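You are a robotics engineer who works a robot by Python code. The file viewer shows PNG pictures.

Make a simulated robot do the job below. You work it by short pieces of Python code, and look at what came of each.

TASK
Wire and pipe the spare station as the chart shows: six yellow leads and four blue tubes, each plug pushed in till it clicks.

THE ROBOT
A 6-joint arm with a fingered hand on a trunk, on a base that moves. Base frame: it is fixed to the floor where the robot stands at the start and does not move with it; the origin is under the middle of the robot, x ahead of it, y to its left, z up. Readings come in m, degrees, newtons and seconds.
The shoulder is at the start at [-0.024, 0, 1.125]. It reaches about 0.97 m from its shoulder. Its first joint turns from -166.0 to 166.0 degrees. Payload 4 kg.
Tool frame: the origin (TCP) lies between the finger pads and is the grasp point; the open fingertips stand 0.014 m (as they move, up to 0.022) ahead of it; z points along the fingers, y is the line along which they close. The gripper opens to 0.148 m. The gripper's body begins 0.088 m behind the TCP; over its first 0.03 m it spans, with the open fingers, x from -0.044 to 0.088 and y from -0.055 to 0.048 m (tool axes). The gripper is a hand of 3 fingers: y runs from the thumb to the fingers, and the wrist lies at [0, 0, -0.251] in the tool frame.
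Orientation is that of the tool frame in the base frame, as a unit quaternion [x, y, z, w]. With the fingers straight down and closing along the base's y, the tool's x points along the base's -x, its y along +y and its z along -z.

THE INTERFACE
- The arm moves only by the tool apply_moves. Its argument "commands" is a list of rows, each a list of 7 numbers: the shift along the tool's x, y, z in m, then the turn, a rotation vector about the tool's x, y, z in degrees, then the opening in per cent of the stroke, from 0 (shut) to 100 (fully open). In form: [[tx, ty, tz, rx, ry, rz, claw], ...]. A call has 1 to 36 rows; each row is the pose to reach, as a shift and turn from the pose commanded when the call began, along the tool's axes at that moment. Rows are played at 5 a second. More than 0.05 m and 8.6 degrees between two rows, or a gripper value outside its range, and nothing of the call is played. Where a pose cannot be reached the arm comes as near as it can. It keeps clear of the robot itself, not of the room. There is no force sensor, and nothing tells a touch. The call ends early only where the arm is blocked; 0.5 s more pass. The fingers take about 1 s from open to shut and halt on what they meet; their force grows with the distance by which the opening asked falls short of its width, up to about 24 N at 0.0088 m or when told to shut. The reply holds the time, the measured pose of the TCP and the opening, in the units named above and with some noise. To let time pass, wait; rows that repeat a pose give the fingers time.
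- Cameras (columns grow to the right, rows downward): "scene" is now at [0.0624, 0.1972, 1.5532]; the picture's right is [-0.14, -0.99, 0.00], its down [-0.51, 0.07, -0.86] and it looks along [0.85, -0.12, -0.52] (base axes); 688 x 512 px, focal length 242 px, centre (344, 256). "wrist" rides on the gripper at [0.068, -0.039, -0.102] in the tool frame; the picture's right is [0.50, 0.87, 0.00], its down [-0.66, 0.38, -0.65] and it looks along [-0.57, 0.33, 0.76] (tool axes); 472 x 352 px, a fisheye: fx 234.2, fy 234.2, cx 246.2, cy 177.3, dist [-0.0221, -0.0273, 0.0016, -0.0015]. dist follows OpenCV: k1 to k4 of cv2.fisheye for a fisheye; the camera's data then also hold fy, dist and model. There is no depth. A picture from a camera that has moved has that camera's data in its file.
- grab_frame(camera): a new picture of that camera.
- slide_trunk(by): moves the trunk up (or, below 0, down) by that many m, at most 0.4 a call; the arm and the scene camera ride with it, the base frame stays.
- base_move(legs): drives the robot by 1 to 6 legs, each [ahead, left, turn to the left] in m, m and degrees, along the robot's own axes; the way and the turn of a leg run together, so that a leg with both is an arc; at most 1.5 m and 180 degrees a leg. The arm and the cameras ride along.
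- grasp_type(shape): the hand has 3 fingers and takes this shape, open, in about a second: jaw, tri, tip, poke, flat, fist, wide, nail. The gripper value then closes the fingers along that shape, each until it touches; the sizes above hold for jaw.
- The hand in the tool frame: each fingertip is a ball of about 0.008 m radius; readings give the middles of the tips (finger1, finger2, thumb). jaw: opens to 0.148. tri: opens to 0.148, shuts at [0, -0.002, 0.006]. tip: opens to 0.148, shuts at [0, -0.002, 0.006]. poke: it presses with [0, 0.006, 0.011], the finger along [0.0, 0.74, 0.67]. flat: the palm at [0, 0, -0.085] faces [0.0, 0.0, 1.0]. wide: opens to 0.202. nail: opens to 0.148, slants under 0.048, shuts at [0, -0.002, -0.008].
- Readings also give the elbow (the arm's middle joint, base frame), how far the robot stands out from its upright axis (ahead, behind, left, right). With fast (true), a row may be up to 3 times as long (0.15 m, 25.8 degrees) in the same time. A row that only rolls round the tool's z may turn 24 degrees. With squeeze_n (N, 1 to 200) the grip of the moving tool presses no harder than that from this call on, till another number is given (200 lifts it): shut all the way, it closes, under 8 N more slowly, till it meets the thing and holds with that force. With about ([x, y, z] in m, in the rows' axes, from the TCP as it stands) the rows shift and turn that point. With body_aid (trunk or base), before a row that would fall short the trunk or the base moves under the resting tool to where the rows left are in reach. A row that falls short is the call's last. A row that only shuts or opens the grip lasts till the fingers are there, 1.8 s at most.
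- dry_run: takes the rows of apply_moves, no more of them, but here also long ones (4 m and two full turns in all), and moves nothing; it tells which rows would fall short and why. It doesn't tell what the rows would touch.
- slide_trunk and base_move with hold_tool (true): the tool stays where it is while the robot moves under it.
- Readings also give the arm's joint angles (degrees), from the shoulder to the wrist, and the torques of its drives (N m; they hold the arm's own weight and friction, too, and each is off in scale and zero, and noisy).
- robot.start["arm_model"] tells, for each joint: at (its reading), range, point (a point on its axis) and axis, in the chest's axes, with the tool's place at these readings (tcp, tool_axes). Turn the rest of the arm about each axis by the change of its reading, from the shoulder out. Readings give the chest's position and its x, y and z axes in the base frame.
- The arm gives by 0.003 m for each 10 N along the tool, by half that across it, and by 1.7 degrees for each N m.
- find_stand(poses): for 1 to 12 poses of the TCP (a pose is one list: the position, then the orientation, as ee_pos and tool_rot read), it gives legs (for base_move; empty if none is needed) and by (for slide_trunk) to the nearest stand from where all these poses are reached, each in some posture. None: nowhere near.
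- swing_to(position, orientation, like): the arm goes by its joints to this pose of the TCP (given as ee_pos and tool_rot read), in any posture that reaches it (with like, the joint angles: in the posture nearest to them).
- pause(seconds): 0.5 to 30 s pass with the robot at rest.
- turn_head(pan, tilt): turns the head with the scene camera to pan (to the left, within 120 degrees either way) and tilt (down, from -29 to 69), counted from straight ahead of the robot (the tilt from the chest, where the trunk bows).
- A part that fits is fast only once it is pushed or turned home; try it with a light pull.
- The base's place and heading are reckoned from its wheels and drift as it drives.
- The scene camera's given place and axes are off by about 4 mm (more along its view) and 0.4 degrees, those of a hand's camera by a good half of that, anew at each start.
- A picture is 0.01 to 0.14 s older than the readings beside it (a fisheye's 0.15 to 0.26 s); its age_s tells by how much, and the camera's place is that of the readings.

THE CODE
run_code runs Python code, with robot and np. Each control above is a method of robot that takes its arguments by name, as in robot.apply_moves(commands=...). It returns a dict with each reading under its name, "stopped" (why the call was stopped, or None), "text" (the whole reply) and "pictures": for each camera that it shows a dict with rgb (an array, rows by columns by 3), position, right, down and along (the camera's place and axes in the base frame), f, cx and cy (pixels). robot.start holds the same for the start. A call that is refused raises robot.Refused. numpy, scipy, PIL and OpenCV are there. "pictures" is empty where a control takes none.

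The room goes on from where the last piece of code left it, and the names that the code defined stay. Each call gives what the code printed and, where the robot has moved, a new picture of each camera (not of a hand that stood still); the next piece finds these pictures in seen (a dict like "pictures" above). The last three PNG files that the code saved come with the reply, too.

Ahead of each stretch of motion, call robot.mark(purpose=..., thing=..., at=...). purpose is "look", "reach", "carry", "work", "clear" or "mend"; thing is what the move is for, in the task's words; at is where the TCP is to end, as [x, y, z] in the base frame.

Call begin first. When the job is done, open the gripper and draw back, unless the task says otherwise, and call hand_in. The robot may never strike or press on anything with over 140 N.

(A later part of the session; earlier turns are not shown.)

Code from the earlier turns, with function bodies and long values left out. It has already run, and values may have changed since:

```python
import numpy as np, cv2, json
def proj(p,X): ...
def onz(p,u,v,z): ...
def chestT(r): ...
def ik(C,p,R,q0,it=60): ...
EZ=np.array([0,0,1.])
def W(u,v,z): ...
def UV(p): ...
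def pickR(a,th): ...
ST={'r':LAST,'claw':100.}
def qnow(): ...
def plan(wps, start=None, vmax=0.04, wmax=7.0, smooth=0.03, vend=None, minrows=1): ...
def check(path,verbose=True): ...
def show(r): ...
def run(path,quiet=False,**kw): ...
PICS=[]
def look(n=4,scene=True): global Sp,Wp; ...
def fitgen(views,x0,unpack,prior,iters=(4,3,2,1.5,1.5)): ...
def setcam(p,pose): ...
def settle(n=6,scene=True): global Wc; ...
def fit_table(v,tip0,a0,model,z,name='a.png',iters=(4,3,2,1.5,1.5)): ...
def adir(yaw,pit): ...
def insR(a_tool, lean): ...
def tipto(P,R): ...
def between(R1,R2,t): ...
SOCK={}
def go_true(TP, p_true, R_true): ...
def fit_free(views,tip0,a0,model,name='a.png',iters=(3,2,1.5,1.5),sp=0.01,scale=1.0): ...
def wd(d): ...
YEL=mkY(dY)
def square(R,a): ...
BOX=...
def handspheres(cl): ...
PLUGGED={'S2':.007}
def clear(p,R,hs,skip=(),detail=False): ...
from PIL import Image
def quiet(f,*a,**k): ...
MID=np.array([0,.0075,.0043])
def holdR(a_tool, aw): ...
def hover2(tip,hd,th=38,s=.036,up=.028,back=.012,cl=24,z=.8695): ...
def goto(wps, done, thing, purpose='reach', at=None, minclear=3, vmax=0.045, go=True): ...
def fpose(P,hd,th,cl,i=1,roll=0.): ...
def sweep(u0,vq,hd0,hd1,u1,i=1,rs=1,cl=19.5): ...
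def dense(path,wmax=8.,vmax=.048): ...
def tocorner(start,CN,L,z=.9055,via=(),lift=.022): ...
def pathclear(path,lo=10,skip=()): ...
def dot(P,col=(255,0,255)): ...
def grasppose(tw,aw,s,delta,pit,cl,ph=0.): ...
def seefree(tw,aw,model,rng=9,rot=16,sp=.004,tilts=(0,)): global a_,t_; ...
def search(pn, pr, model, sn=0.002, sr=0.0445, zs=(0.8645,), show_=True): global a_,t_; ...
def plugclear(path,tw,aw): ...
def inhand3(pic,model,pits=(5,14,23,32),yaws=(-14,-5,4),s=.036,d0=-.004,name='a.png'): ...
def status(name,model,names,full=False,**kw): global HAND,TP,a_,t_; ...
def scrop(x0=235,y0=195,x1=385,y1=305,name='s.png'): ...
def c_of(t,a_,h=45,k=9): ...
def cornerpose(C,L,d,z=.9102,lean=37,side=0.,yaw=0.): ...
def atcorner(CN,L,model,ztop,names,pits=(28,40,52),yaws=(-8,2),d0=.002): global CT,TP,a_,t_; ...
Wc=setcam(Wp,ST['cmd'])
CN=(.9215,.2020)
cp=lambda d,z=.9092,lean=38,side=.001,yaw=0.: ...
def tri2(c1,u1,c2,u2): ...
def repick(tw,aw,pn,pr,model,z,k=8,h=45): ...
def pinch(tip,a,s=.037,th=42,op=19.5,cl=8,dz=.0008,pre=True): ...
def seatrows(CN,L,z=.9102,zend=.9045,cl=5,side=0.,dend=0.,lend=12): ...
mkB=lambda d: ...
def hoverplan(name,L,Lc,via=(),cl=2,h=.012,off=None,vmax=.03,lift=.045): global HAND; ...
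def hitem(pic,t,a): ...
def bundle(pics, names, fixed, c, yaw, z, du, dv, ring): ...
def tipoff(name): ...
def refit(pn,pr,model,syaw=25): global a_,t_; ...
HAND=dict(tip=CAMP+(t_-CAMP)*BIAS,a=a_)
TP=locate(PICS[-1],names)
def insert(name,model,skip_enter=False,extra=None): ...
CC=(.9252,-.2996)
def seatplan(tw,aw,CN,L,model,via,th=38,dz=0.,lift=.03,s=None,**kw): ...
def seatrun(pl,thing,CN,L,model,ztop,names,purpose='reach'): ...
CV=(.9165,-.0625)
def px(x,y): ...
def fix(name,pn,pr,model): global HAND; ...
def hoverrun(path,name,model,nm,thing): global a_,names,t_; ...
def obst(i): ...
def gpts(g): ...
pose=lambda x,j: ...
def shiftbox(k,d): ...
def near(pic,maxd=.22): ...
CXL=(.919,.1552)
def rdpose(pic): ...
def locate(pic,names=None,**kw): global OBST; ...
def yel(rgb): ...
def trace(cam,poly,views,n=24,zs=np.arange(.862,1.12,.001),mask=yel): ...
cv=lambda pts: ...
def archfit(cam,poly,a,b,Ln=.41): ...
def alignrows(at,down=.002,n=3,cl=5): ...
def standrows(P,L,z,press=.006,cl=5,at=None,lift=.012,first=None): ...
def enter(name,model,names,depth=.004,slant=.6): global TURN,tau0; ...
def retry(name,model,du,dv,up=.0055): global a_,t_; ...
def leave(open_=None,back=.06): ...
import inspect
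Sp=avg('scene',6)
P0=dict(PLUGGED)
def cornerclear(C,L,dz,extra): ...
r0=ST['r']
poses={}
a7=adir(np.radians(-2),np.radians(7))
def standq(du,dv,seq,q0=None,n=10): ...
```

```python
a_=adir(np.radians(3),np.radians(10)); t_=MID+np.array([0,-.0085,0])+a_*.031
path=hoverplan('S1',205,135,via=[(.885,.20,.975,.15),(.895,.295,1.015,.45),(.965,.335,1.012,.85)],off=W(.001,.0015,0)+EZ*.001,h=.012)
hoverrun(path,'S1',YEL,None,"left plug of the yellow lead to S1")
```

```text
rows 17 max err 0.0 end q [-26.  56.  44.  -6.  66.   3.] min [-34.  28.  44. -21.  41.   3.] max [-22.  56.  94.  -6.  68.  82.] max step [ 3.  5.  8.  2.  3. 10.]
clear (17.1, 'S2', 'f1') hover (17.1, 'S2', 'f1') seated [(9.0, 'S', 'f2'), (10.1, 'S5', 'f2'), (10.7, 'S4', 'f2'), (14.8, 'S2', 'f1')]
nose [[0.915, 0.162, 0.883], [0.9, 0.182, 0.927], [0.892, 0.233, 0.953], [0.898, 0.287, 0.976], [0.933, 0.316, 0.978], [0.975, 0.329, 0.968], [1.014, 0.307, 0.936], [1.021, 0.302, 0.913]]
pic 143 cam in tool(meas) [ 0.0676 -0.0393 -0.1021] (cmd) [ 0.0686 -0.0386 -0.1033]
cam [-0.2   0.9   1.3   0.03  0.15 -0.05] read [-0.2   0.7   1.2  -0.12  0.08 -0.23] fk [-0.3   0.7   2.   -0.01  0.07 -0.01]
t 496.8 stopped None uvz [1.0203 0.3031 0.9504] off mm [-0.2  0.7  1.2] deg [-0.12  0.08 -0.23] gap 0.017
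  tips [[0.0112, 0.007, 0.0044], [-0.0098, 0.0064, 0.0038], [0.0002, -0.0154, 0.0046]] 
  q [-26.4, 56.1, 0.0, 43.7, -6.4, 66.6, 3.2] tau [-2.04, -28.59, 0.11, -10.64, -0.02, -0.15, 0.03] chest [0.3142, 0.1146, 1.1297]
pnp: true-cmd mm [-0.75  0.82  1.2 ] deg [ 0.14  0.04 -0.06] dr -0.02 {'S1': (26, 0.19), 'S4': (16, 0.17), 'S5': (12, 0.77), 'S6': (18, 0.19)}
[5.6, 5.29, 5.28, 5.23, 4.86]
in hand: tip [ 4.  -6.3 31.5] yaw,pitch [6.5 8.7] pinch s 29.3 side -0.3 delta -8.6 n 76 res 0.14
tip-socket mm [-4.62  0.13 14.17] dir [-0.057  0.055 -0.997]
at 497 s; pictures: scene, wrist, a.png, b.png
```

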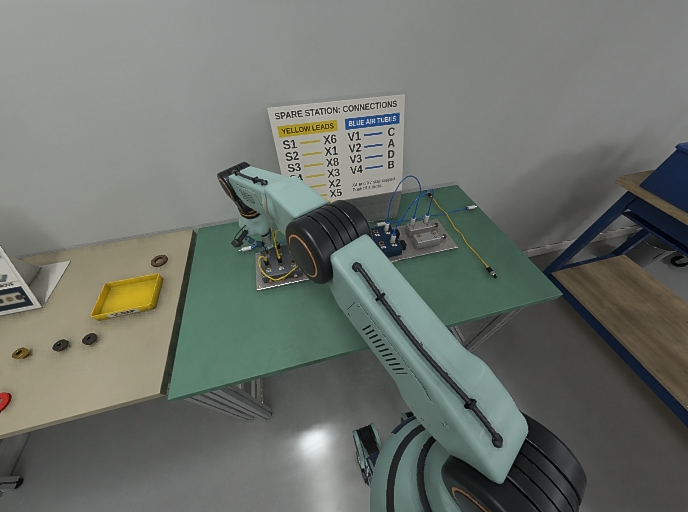

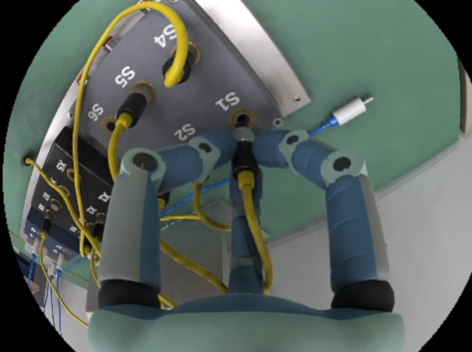

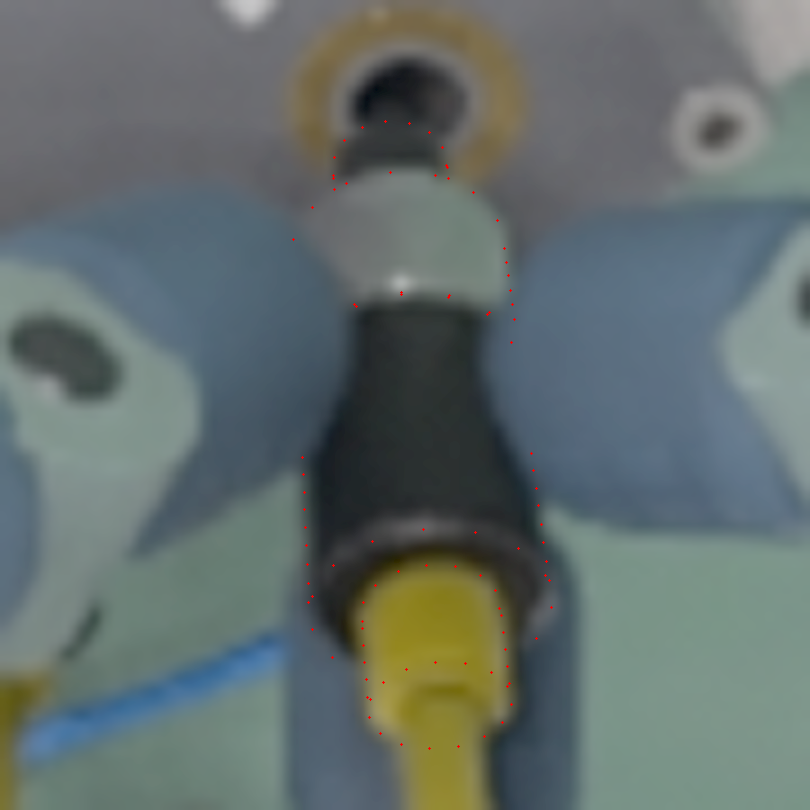

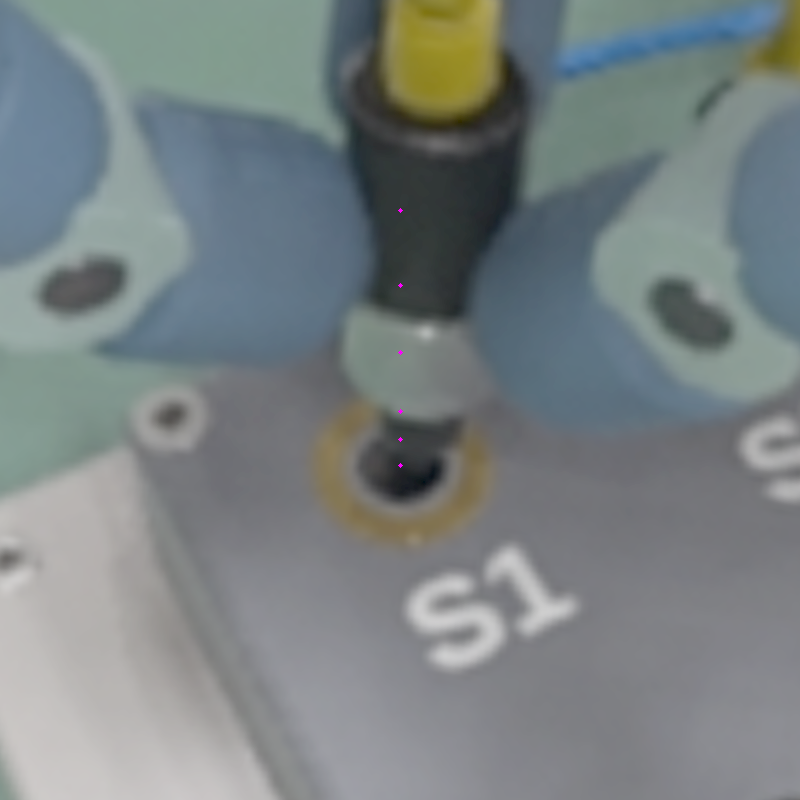

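```python
Rw=square(TP[1],HAND['a']); pp=[(*go_true(TP,tipto(SOCK['S1']+EZ*d,Rw),Rw),2) for d in(.005,0,-.02)]; _=check(pp); print(clear(pp[1][0]-EZ*.01,pp[1][1],handspheres(10),detail=True))
if _[1].max()<.001: insert('S1',YEL)
```

```text
rows 3 max err 0.0 end q [-28.  58.  47. -12.  60.   7.] min [-28.  56.  47. -12.  60.   7.] max [-28.  58.  47. -12.  63.   7.] max step [1. 1. 3. 5. 4. 4.]
[(7.4, 'S', 'f2'), (8.2, 'S4', 'f2'), (10.7, 'S5', 'f2'), (16.3, 'S2', 'f1')]
pic 144 cam in tool(meas) [ 0.0681 -0.0394 -0.102 ] (cmd) [ 0.0688 -0.0394 -0.1046]
cam [-1.2   0.7   2.6  -0.1   0.08 -0.06] read [-0.8   0.7   2.5   0.06 -0.02 -0.06] fk [-0.3   0.1   3.8  -0.15 -0.02  0.02]
t 499.7 stopped None uvz [1.0225 0.3049 0.9336] off mm [-0.8  0.7  2.5] deg [ 0.06 -0.02 -0.06] gap 0.0163
  tips [[0.0101, 0.0061, 0.0034], [-0.0096, 0.0053, 0.0039], [-0.0005, -0.0146, 0.0044]] 
  q [-27.9, 56.4, 0.0, 46.5, -12.0, 62.5, 7.0] tau [-1.7, -25.46, -0.19, -9.1, 0.0, -0.58, 0.07] chest [0.3139, 0.1142, 1.1297]
pnp: true-cmd mm [-1.97  1.58  2.78] deg [ 0.02 -0.03 -0.19] dr 0.12 {'S1': (21, 0.19), 'S4': (13, 0.42), 'S5': (12, 0.33), 'S6': (15, 0.13)}
in hand: tip [ 3.  -5.8 31. ] yaw,pitch [4.6 8.7] pinch s 28.9 side 0.2 delta -7.2 n 69 res 0.26
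tip-socket mm [-0.41  0.01 -1.65] dir [ 0.015 -0.032 -0.999]
F 4.8
pic 145 cam in tool(meas) [ 0.0679 -0.0392 -0.1021] (cmd) [ 0.0675 -0.039  -0.1122]
cam [-1.2   0.1  10.6   0.03 -0.21 -0.  ] read [-1.20e+00 -1.00e-01  1.04e+01 -1.00e-02 -2.70e-01 -6.00e-02] fk [-1.9   1.2  10.   -0.02 -0.19 -0.02]
t 501.3 stopped None uvz [1.022  0.3041 0.9247] off mm [-1.2 -0.1 10.4] deg [-0.01 -0.27 -0.06] gap 0.0174
  tips [[0.0103, 0.0078, 0.0027], [-0.0096, 0.0053, 0.0039], [0.0001, -0.0125, 0.0035]] 
  q [-27.9, 57.2, 0.0, 46.8, -12.1, 61.3, 7.3] tau [-2.09, -15.77, -0.12, -3.44, 0.36, -1.19, 0.09] chest [0.3118, 0.1133, 1.1293]
pnp: true-cmd mm [-2.15  1.09  9.86] deg [ 0.13 -0.29 -0.16] dr -0.01 {'S1': (3, 0.05), 'S4': (17, 0.44), 'S5': (11, 0.07), 'S6': (14, 0.13)}
in hand: tip [ 3.4 -5.3 29.4] yaw,pitch [5.3 8.9] pinch s 27.8 side -0.4 delta -7.7 n 57 res 0.22
tip-socket mm [-0.49  0.26 -9.83] dir [ 0.011 -0.02  -1.   ]
F 19.6
pic 146 cam in tool(meas) [ 0.0703 -0.0374 -0.1022] (cmd) [ 0.0705 -0.0383 -0.0998]
cam [-0.2   2.2  -2.3  -0.25  0.21 -0.06] read [-0.7  -0.6  -2.6  -0.11  0.13 -0.07] fk [-0.6  -1.4  -3.2  -0.21  0.23 -0.15]
t 502.6 stopped None uvz [1.0225 0.3036 0.9269] off mm [-0.7 -0.6 -2.6] deg [-0.11  0.13 -0.07] gap 0.0164
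  tips [[0.0104, 0.007, 0.0035], [-0.0096, 0.0053, 0.0039], [-0.0003, -0.0146, 0.0042]] 
  q [-27.8, 56.8, 0.0, 46.9, -12.0, 61.9, 7.2] tau [-2.31, -36.55, -0.01, -15.92, -0.34, -1.43, 0.02] chest [0.3145, 0.1141, 1.1293]
pnp: true-cmd mm [-1.93  1.35 -2.91] deg [-0.07  0.16 -0.16] dr 0.03 {'S1': (4, 0.23), 'S4': (16, 0.39), 'S5': (11, 0.2), 'S6': (13, 0.26)}
F -12.2
==> pulled: hand rose 2.4 mm
at 503 s; pictures: scene, wrist, a.png, b.png
```

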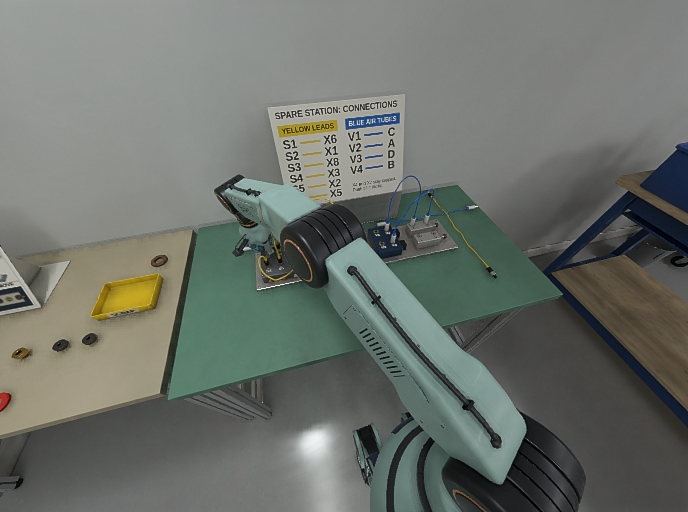

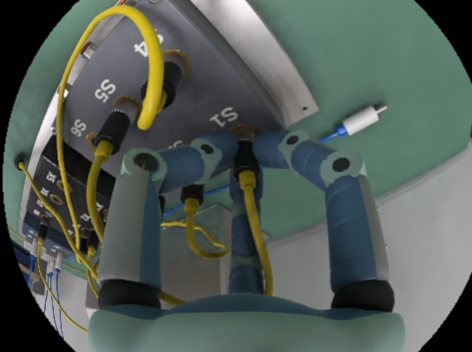

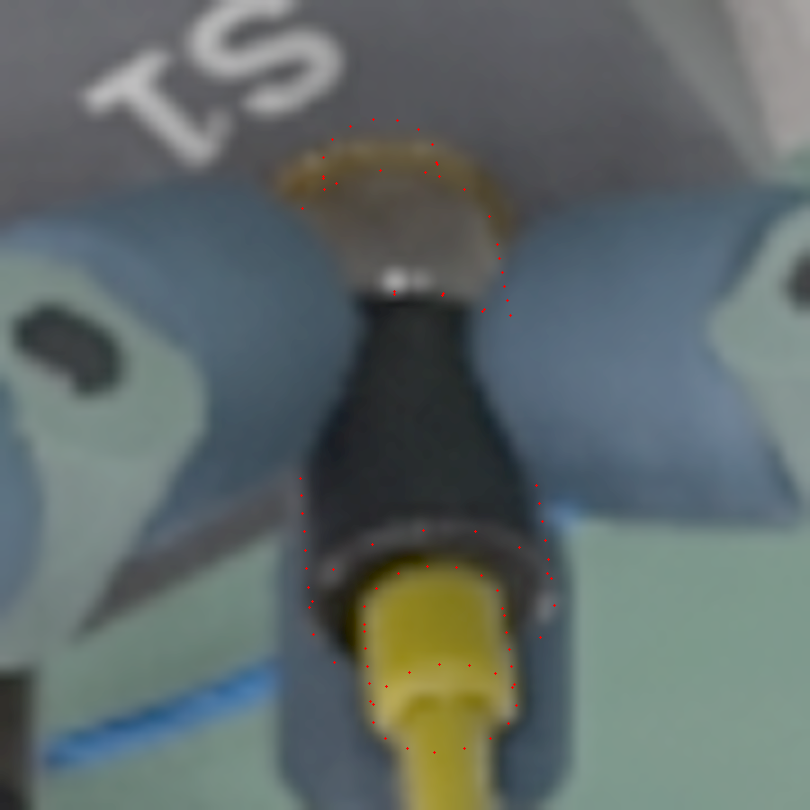

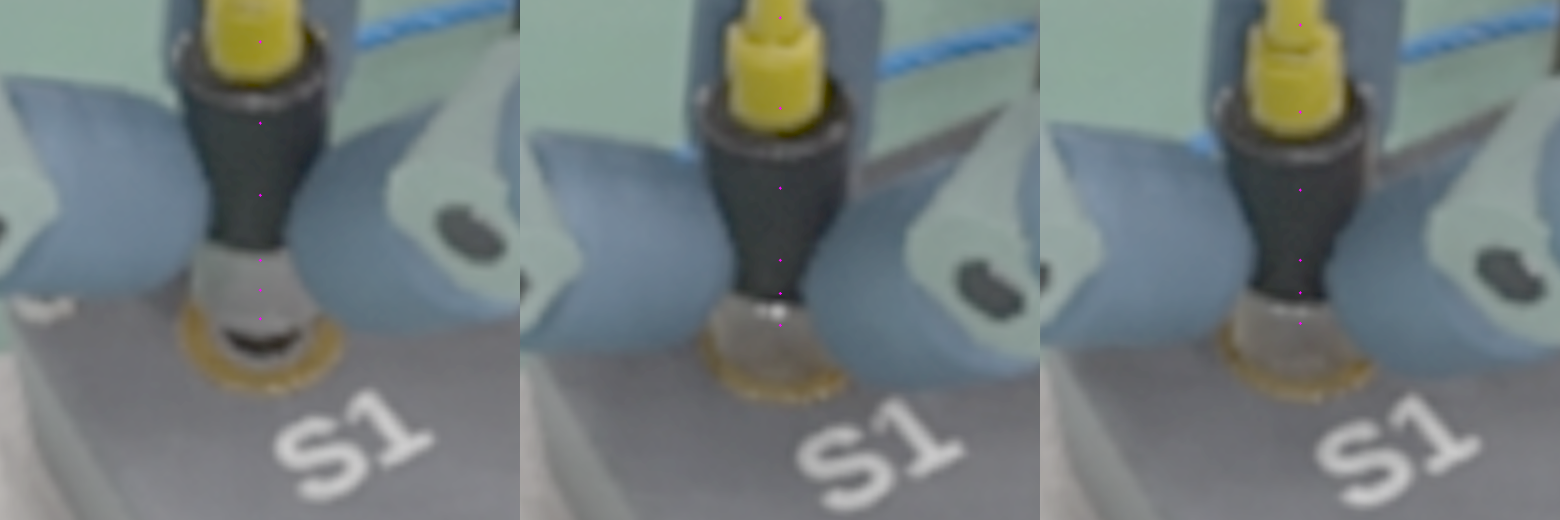

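```python
look(8,True)
Wt=setcam(Wp,TP)
im=np.clip(Wp['rgb'],0,255)[100:352,0:260]; Image.fromarray(cv2.resize((255*(im/255.)**.7).astype(np.uint8),None,fx=4.5,fy=4.5,interpolation=cv2.INTER_CUBIC)).save('a.png')
print(UV(onz(Wt,21,161,.867)))
Wh=setcam(PICS[143]['W'],PICS[143]['TP']); print(UV(onz(Wh,28,160,.867)))
im=np.clip(PICS[143]['W']['rgb'],0,255)[100:352,0:260]; Image.fromarray(cv2.resize((255*(im/255.)**.7).astype(np.uint8),None,fx=4.5,fy=4.5,interpolation=cv2.INTER_CUBIC)).save('b.png')
```

```text
pic 147 cam in tool(meas) [ 0.0703 -0.0374 -0.1022] (cmd) [ 0.0705 -0.0383 -0.0998]
[0.88534793 0.059552   0.867     ]
[0.88743103 0.04690901 0.867     ]
at 503 s; pictures: a.png, b.png
```

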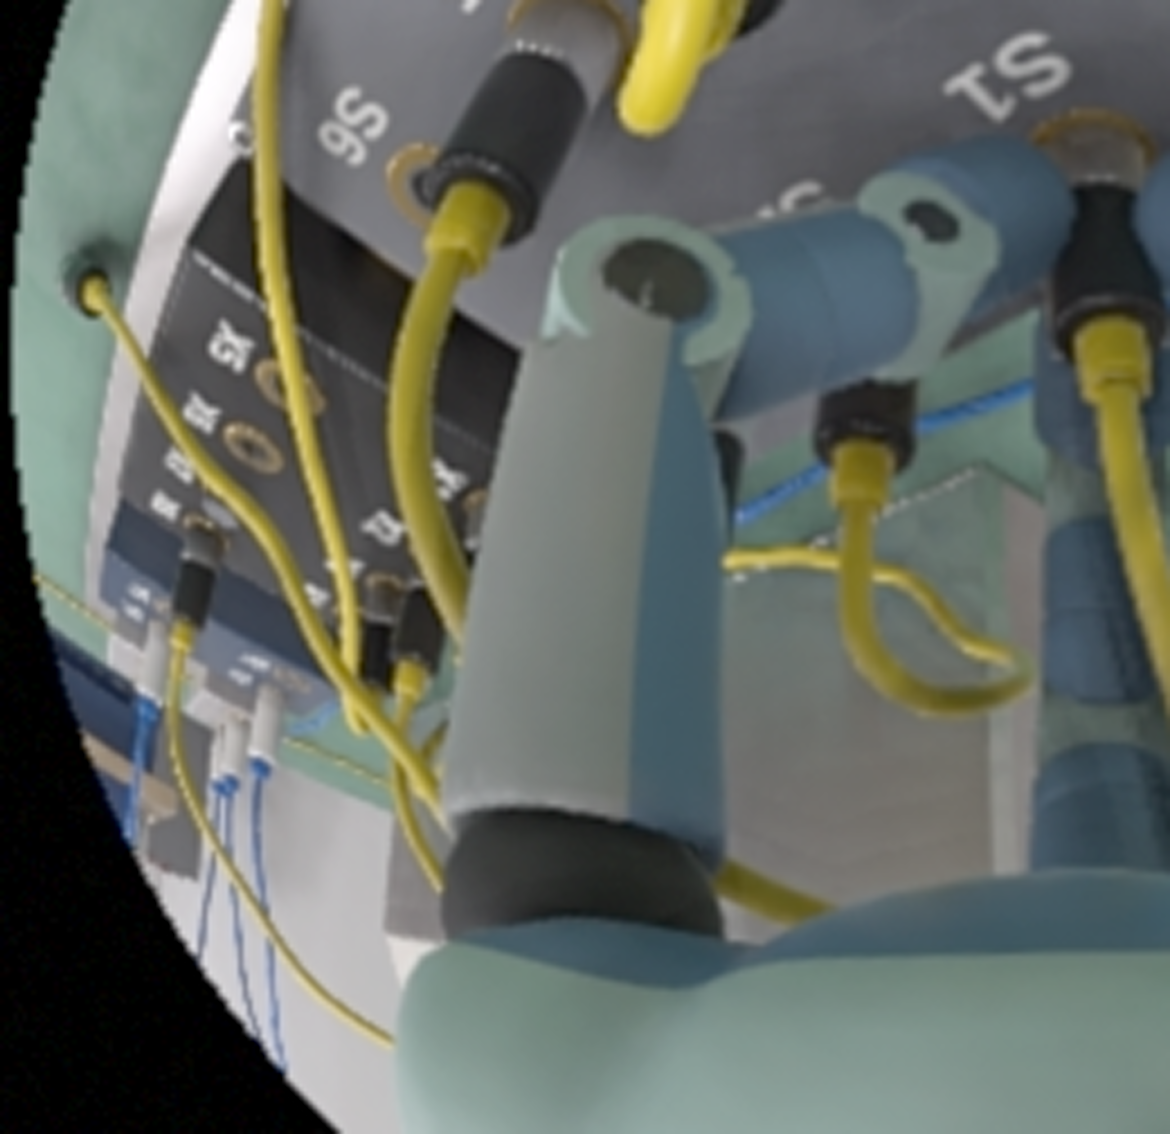

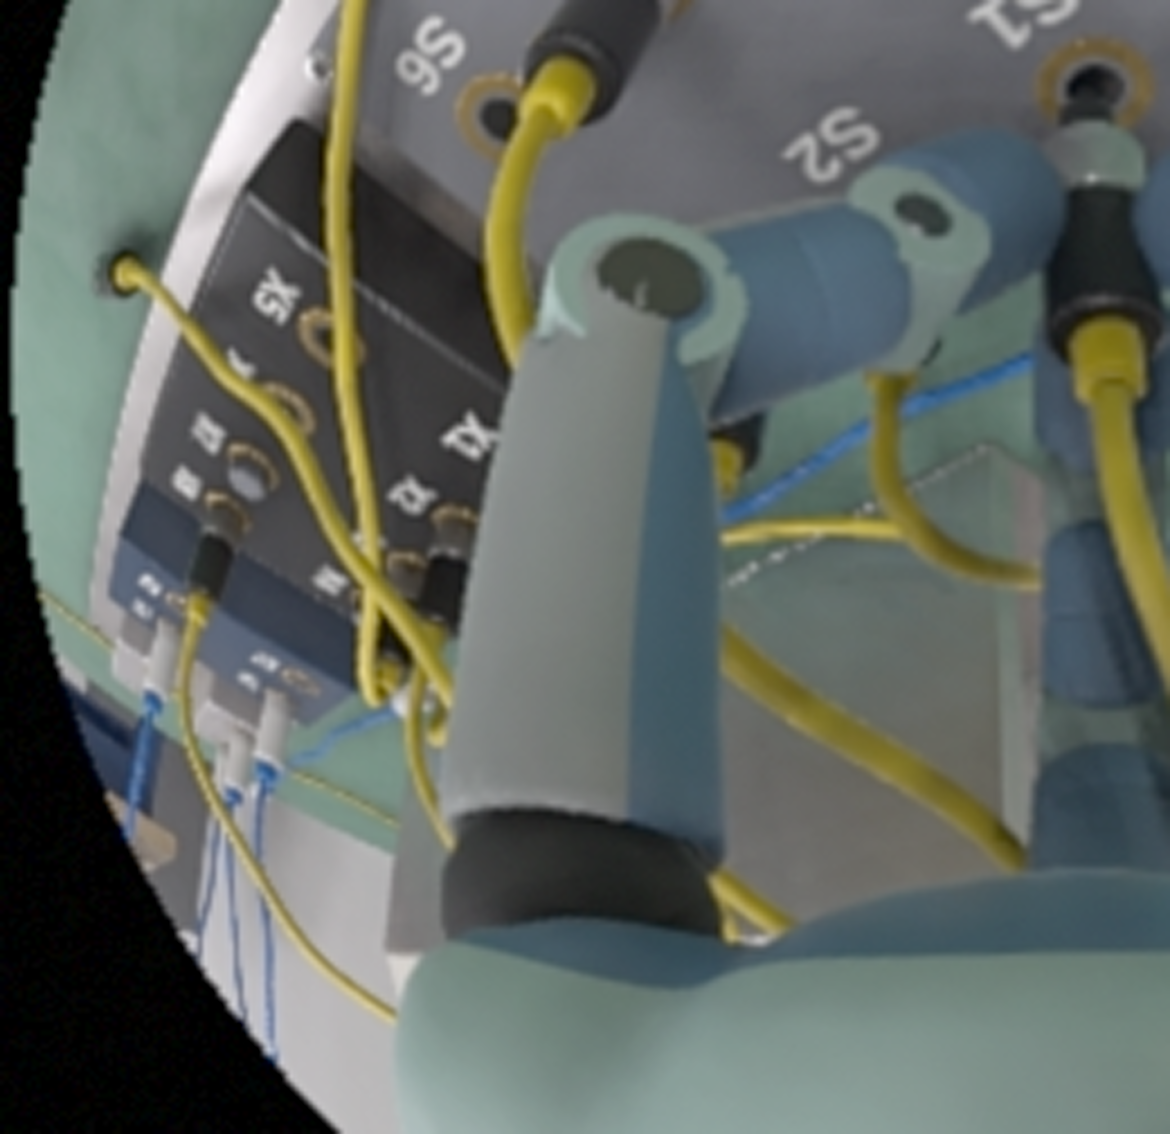

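```python
R0=ST['cmd'][1]; Rb=pickR(wd(205),5)
wps=[(W(.985,.307,1.005),R0,20),(W(.92,.325,1.01),R0,24),(W(.83,.25,1.0),between(R0,Rb,.5),24),(W(.79,.11,.965),Rb,24)]
goto(wps,"yellow plug in S1","free plug of the yellow lead for X6")
im=np.clip(Wp['rgb'],0,255); Image.fromarray(cv2.resize((255*(im/255.)**.8).astype(np.uint8),None,fx=2.7,fy=2.7,interpolation=cv2.INTER_CUBIC)).save('a.png'); scrop()
```

```text
rows 14 max err 0.0 end q [-16.  19. 111.  -4.  47.  -7.] min [-34.  19.  47. -14.  47.  -7.] max [-16.  57. 111.  -4.  66.  15.] max step [ 4.  7. 11.  2.  4.  5.]
clear [(0.6, 'S1', 'f2'), (4.6, 'S1', 'f2'), (7.4, 'S1', 'f2'), (23.4, 'S1', 'f1')] (35.0, 'S4', 'f2')
pic 148 cam in tool(meas) [ 0.0672 -0.0388 -0.1025] (cmd) [ 0.0684 -0.0392 -0.1037]
cam [ 0.3   0.7   1.9   0.08 -0.15  0.07] read [-0.2   1.4   1.3   0.07 -0.15  0.3 ] fk [-0.2   0.    0.4   0.08 -0.17  0.16]
t 507.2 stopped None uvz [0.7898 0.1114 0.9663] off mm [-0.2  1.4  1.3] deg [ 0.07 -0.15  0.3 ] gap 0.0338
  tips [[0.0214, 0.0126, 0.0065], [-0.0234, 0.0131, 0.0059], [0.0001, -0.0255, 0.0062]] 
  q [-15.8, 18.9, 0.0, 111.3, -3.9, 47.3, -6.8] tau [-1.08, -17.27, -0.17, -7.84, 0.02, 0.18, 0.1] chest [0.3141, 0.1137, 1.1293]
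at 507 s; pictures: scene, wrist, a.png, s.png
```

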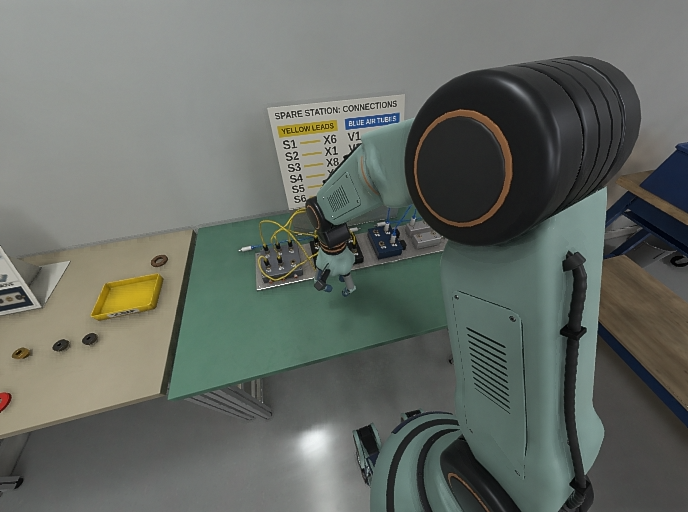

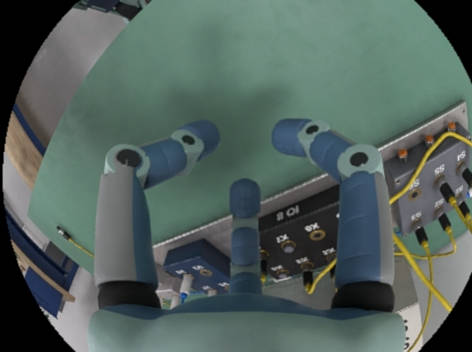

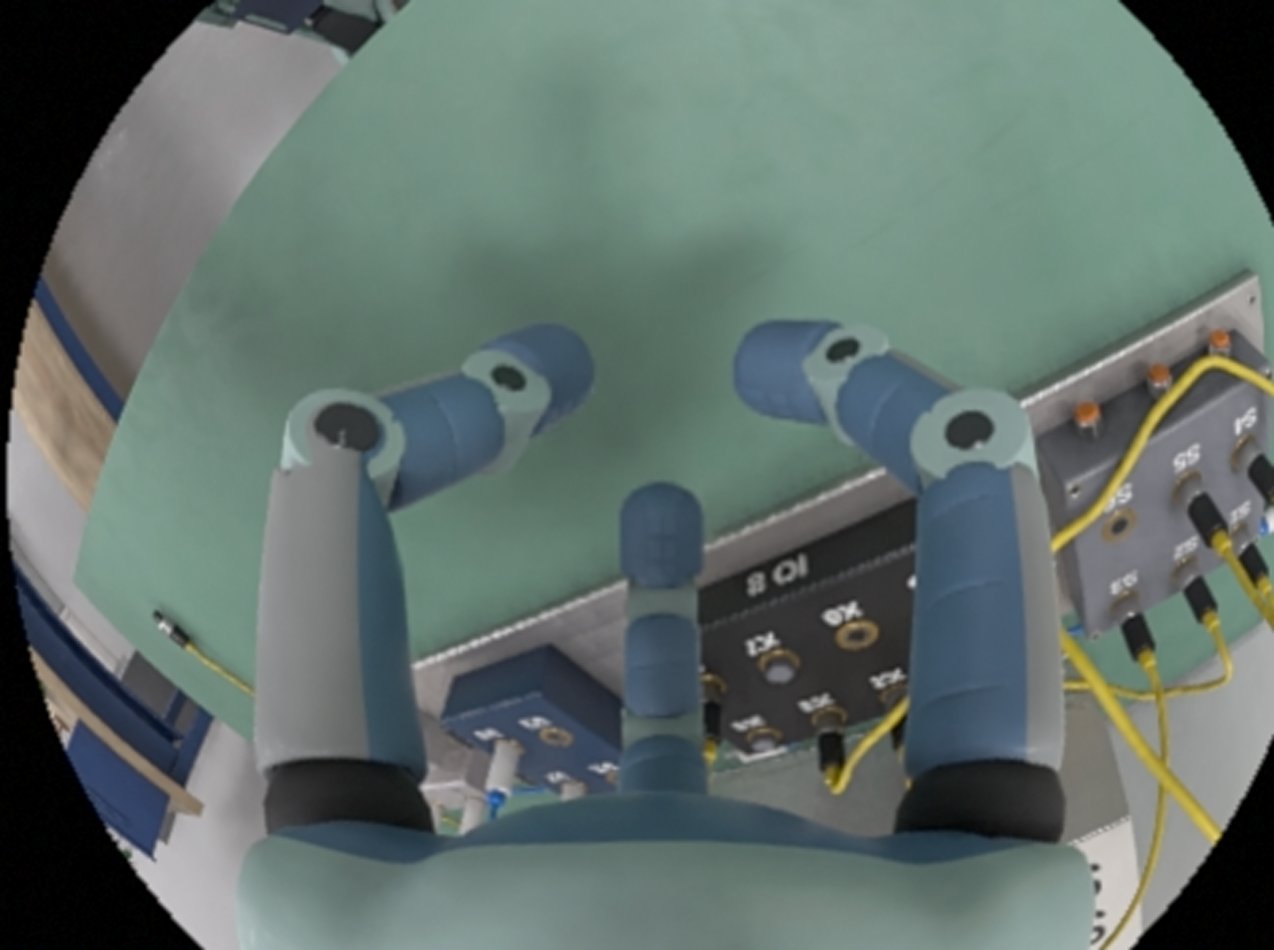

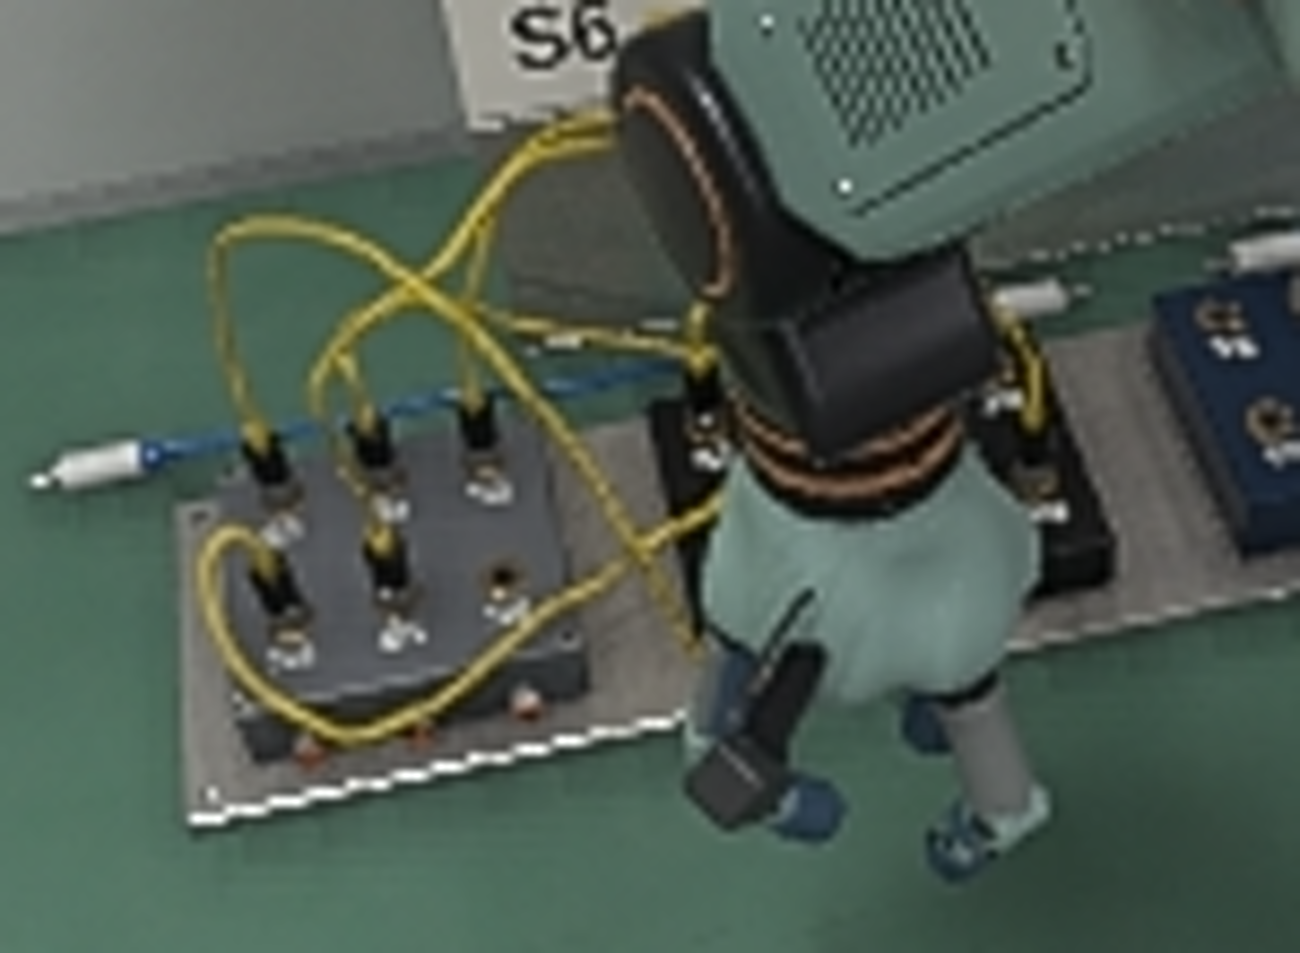

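```python
kk=1300/150
sp=np.array([(222,245),(280,218),(350,240),(415,282),(480,330),(560,425),(640,545),(700,650)])/kk+[235,195]-.5
dense_sp=np.vstack([np.linspace(sp[i],sp[i+1],30) for i in range(len(sp)-1)])
for wx,wy in [(1066,642),(1100,690),(1140,745),(1180,795),(1218,838)]:
    x,y=wx/2.7-.5,wy/2.7-.5; best=None
    A=onz(Wc,x,y,.86); c=np.array(Wc['position'])
    for t in np.linspace(.05,1,400):
        P=c+(A-c)*t; d=np.linalg.norm(dense_sp-proj(Sp,P),axis=1).min()
        if best is None or d<best[0]: best=(d,UV(P))
    print(round(best[0],2),np.round(best[1],3))
print(UV(np.array(Wc['position'])))
```

```text
0.03 [0.956 0.178 0.942]
0.05 [0.938 0.183 0.976]
0.06 [0.941 0.191 1.002]
0.03 [0.941 0.2   1.026]
0.16 [0.949 0.212 1.049]
[0.73395332 0.15878437 1.06982913]
at 507 s; pictures: none, as the robot has not moved
```

```python
Rb=pickR(wd(200),2); tgt=(W(.825,.165,.955),Rb,24)
robot.mark(purpose="reach",thing="free plug of the yellow lead for X6",at=[float(x) for x in tgt[0]])
run(plan([tgt],vmax=.035),quiet=True); settle(6,True); show(ST['r'])
im=np.clip(Wp['rgb'],0,255)[120:330,180:420]; Image.fromarray(cv2.resize((255*(im/255.)**.7).astype(np.uint8),None,fx=5,fy=5,interpolation=cv2.INTER_CUBIC)).save('a.png'); scrop()
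```

```text
pic 149 cam in tool(meas) [ 0.069  -0.0391 -0.1007] (cmd) [ 0.0684 -0.0379 -0.1029]
cam [ 1.3   1.3   1.    0.18 -0.05  0.05] read [ 1.1   0.    1.9   0.12  0.15 -0.01] fk [-0.   -1.2   0.9   0.05  0.1  -0.03]
t 508.9 stopped None uvz [0.8261 0.165  0.9569] off mm [1.1 0.  1.9] deg [ 0.12  0.15 -0.01] gap 0.0338
  tips [[0.0214, 0.0126, 0.0065], [-0.0234, 0.0131, 0.0059], [0.0001, -0.0255, 0.0062]] 
  q [-20.4, 24.4, 0.0, 103.6, -3.5, 47.0, 2.6] tau [-1.38, -19.71, 0.09, -8.03, 0.02, 0.12, 0.03] chest [0.3141, 0.1136, 1.1293]
at 509 s; pictures: scene, wrist, a.png, s.png
```

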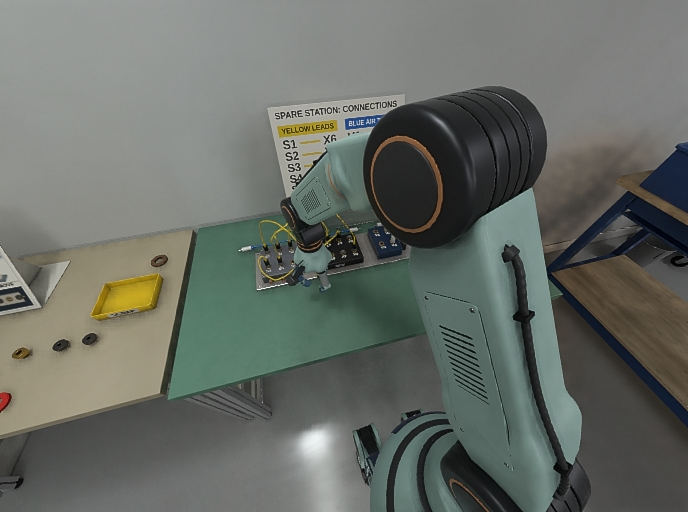

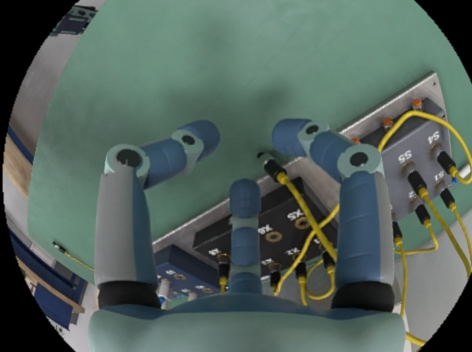

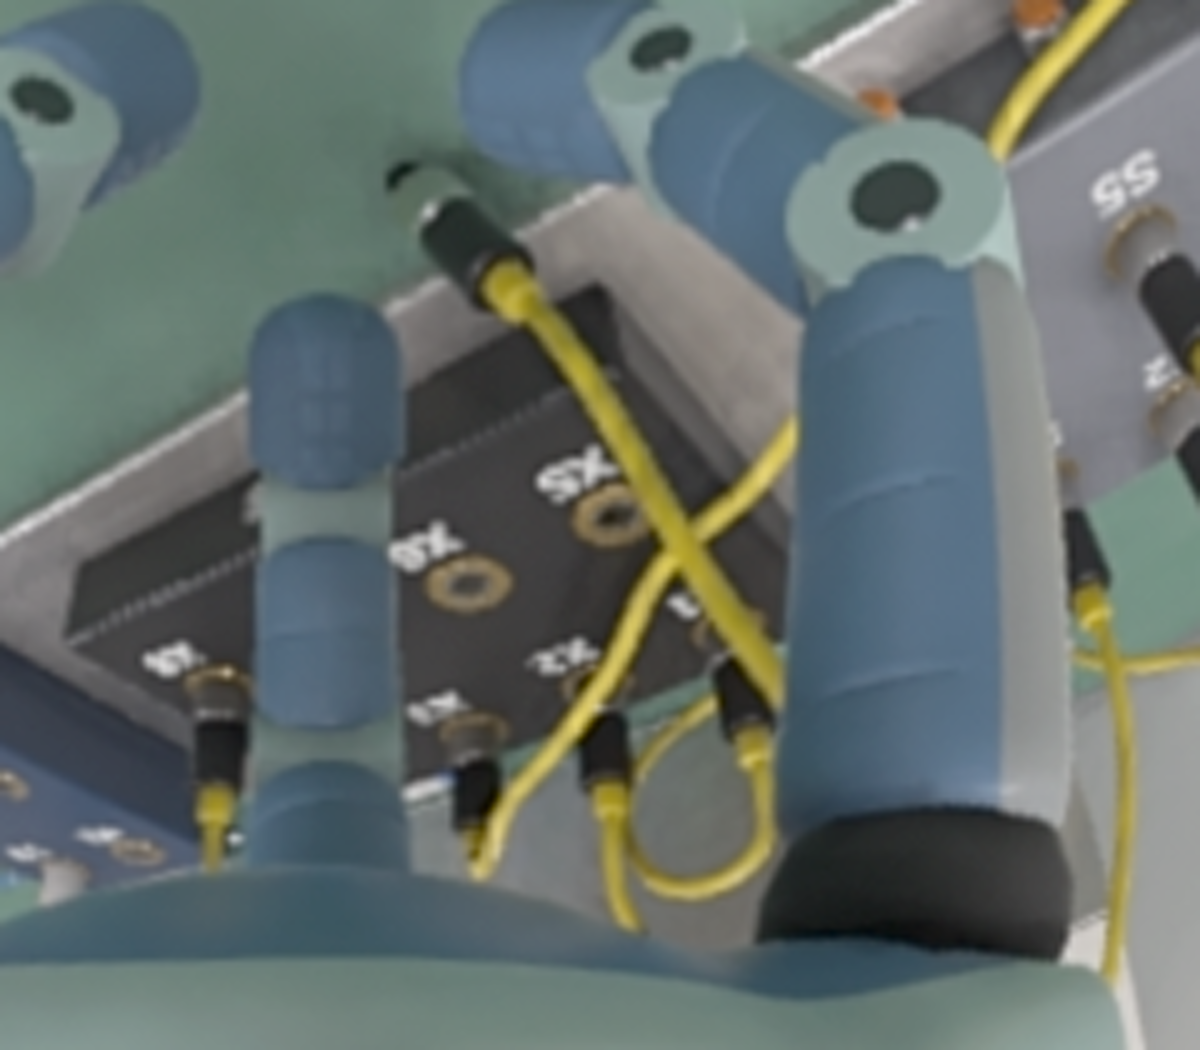

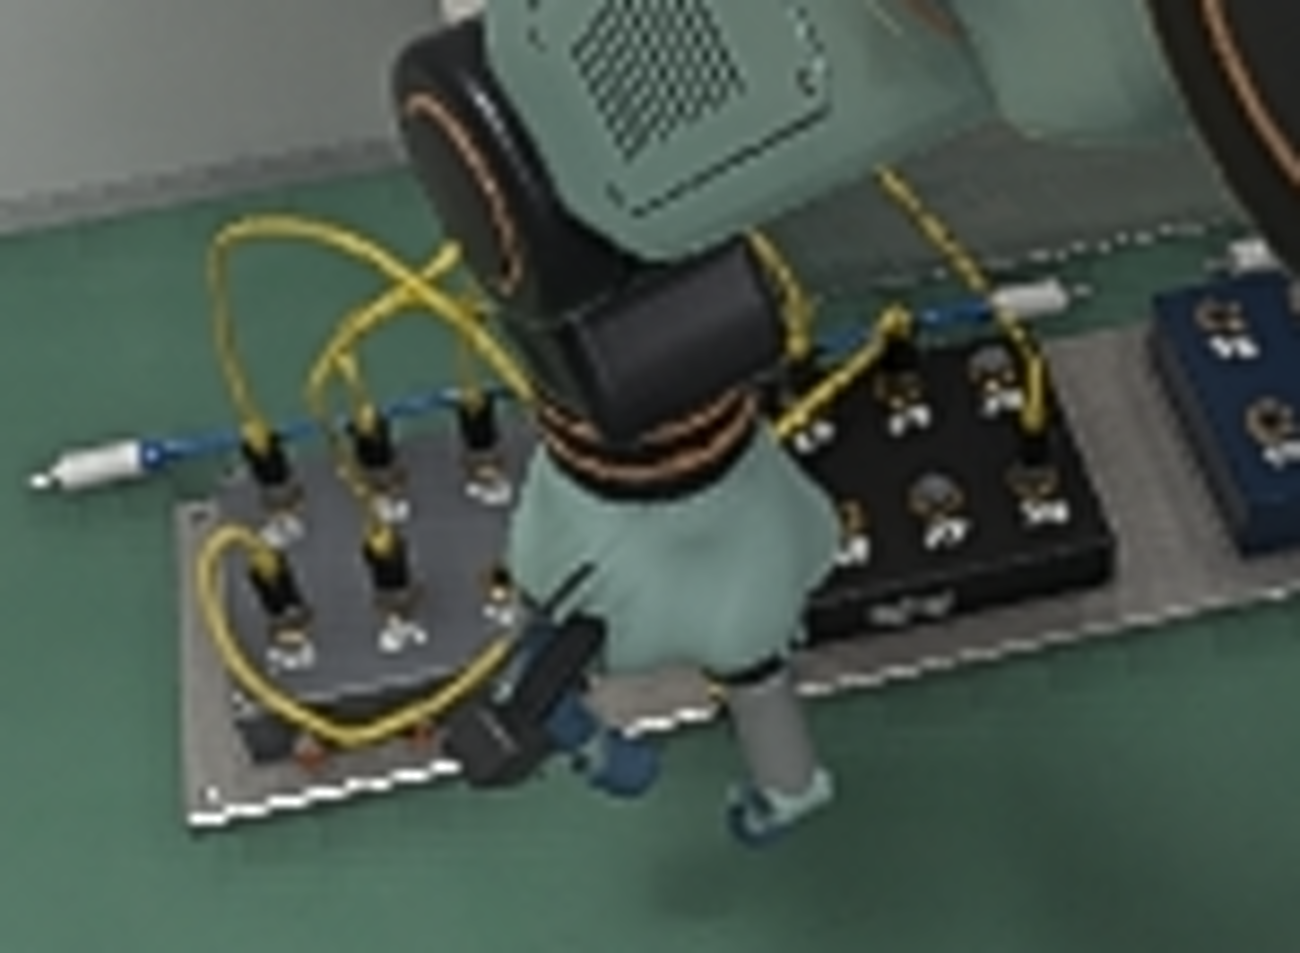

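```python
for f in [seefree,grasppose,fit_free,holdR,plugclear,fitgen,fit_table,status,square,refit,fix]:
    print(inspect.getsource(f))
print(YEL)
TP=locate(PICS[-1])
```

```text
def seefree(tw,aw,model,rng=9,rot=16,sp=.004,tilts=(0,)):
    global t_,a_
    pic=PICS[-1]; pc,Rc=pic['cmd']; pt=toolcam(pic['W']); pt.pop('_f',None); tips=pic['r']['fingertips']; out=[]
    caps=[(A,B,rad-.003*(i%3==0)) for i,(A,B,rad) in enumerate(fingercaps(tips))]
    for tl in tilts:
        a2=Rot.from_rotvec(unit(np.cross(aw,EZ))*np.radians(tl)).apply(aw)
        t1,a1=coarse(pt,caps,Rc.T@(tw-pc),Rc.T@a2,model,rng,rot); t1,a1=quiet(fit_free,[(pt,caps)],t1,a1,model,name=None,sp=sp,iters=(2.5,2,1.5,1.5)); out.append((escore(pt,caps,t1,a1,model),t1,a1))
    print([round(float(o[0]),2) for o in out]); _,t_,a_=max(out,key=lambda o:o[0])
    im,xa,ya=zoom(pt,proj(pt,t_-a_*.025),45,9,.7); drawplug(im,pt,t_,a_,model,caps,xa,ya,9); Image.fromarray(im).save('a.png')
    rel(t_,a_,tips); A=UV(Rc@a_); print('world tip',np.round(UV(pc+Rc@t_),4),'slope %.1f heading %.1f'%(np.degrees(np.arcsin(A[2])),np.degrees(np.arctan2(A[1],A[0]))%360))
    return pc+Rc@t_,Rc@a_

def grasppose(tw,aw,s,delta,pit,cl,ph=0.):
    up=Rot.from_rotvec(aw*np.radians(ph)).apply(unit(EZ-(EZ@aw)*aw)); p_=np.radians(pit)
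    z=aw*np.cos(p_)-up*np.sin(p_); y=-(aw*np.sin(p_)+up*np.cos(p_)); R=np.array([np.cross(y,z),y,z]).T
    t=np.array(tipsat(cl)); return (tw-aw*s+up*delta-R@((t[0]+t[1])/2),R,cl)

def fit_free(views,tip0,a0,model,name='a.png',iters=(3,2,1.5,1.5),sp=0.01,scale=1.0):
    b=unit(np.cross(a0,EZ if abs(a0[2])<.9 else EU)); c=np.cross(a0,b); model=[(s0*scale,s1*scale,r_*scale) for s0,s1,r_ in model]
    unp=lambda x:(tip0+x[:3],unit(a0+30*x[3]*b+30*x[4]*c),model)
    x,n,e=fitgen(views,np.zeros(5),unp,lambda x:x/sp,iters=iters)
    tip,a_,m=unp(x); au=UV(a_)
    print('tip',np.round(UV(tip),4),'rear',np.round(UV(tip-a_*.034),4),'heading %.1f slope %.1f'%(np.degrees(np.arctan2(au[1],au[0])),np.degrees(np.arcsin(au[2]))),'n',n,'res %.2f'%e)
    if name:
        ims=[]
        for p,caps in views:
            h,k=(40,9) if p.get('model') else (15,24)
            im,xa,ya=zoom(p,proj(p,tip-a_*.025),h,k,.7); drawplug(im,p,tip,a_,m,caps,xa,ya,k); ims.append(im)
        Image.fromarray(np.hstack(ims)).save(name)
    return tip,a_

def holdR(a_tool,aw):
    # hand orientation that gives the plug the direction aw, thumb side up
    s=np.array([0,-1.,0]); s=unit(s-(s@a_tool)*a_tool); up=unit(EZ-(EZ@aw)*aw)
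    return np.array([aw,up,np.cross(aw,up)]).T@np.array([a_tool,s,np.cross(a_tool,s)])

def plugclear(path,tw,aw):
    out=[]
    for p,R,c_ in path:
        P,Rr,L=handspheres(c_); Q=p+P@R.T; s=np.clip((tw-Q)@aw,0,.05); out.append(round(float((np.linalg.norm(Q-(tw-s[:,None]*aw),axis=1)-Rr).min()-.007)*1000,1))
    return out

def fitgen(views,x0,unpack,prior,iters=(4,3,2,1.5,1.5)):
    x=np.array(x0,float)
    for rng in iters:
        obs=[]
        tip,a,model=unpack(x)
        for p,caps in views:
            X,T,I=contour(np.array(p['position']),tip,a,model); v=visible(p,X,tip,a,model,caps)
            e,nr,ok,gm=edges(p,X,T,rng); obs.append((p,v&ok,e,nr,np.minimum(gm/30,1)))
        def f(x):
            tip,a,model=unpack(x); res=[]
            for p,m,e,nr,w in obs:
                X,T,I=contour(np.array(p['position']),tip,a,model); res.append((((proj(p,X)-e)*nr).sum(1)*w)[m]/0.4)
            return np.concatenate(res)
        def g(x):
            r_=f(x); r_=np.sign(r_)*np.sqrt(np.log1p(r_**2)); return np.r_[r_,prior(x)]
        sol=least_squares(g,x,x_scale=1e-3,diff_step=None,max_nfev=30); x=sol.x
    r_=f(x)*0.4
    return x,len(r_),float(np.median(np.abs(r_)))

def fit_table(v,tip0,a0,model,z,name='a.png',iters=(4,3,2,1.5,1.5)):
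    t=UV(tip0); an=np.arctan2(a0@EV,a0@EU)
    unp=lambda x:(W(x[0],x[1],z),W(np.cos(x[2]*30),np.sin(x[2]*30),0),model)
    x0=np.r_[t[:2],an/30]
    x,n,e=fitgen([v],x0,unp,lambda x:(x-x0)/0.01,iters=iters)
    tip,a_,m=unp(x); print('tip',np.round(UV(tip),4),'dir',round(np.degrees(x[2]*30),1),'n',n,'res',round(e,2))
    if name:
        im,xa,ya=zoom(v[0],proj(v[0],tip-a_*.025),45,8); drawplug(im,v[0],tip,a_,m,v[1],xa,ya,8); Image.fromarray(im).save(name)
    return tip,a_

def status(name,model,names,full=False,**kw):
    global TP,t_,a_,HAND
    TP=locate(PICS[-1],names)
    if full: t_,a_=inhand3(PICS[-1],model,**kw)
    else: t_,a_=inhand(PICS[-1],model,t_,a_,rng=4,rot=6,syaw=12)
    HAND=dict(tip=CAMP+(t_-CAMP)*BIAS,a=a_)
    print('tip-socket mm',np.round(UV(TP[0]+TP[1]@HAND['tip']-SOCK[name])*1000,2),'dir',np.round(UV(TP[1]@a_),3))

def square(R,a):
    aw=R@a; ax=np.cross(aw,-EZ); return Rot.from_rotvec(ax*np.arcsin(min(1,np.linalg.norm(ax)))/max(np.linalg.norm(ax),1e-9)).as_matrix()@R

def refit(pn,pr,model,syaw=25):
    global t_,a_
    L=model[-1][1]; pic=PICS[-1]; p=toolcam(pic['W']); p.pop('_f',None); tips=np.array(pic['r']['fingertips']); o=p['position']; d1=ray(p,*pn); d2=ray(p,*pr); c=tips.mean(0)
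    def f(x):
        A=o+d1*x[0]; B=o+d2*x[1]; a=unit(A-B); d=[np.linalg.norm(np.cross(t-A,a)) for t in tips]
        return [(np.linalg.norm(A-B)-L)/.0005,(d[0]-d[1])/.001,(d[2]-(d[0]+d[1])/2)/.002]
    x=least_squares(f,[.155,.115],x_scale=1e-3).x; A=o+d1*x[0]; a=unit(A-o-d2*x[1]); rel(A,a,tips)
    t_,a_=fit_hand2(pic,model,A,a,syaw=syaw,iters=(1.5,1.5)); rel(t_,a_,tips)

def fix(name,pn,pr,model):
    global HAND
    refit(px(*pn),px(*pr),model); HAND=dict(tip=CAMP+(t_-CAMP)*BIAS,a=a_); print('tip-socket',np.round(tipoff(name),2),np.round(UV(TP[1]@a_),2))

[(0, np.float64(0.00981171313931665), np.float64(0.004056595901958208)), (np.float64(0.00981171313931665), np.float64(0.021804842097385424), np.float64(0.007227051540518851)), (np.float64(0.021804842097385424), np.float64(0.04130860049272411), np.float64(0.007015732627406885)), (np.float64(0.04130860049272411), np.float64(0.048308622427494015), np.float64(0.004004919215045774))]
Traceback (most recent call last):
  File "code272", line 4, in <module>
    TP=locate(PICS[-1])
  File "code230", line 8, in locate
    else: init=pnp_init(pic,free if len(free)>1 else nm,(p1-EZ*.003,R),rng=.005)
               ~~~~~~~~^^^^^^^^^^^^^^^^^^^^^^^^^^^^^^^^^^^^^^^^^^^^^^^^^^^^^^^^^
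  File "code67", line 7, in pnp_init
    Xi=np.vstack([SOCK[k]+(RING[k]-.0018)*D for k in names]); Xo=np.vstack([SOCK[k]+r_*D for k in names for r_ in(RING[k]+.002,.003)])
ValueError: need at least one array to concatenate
at 509 s; pictures: none, as the robot has not moved
```

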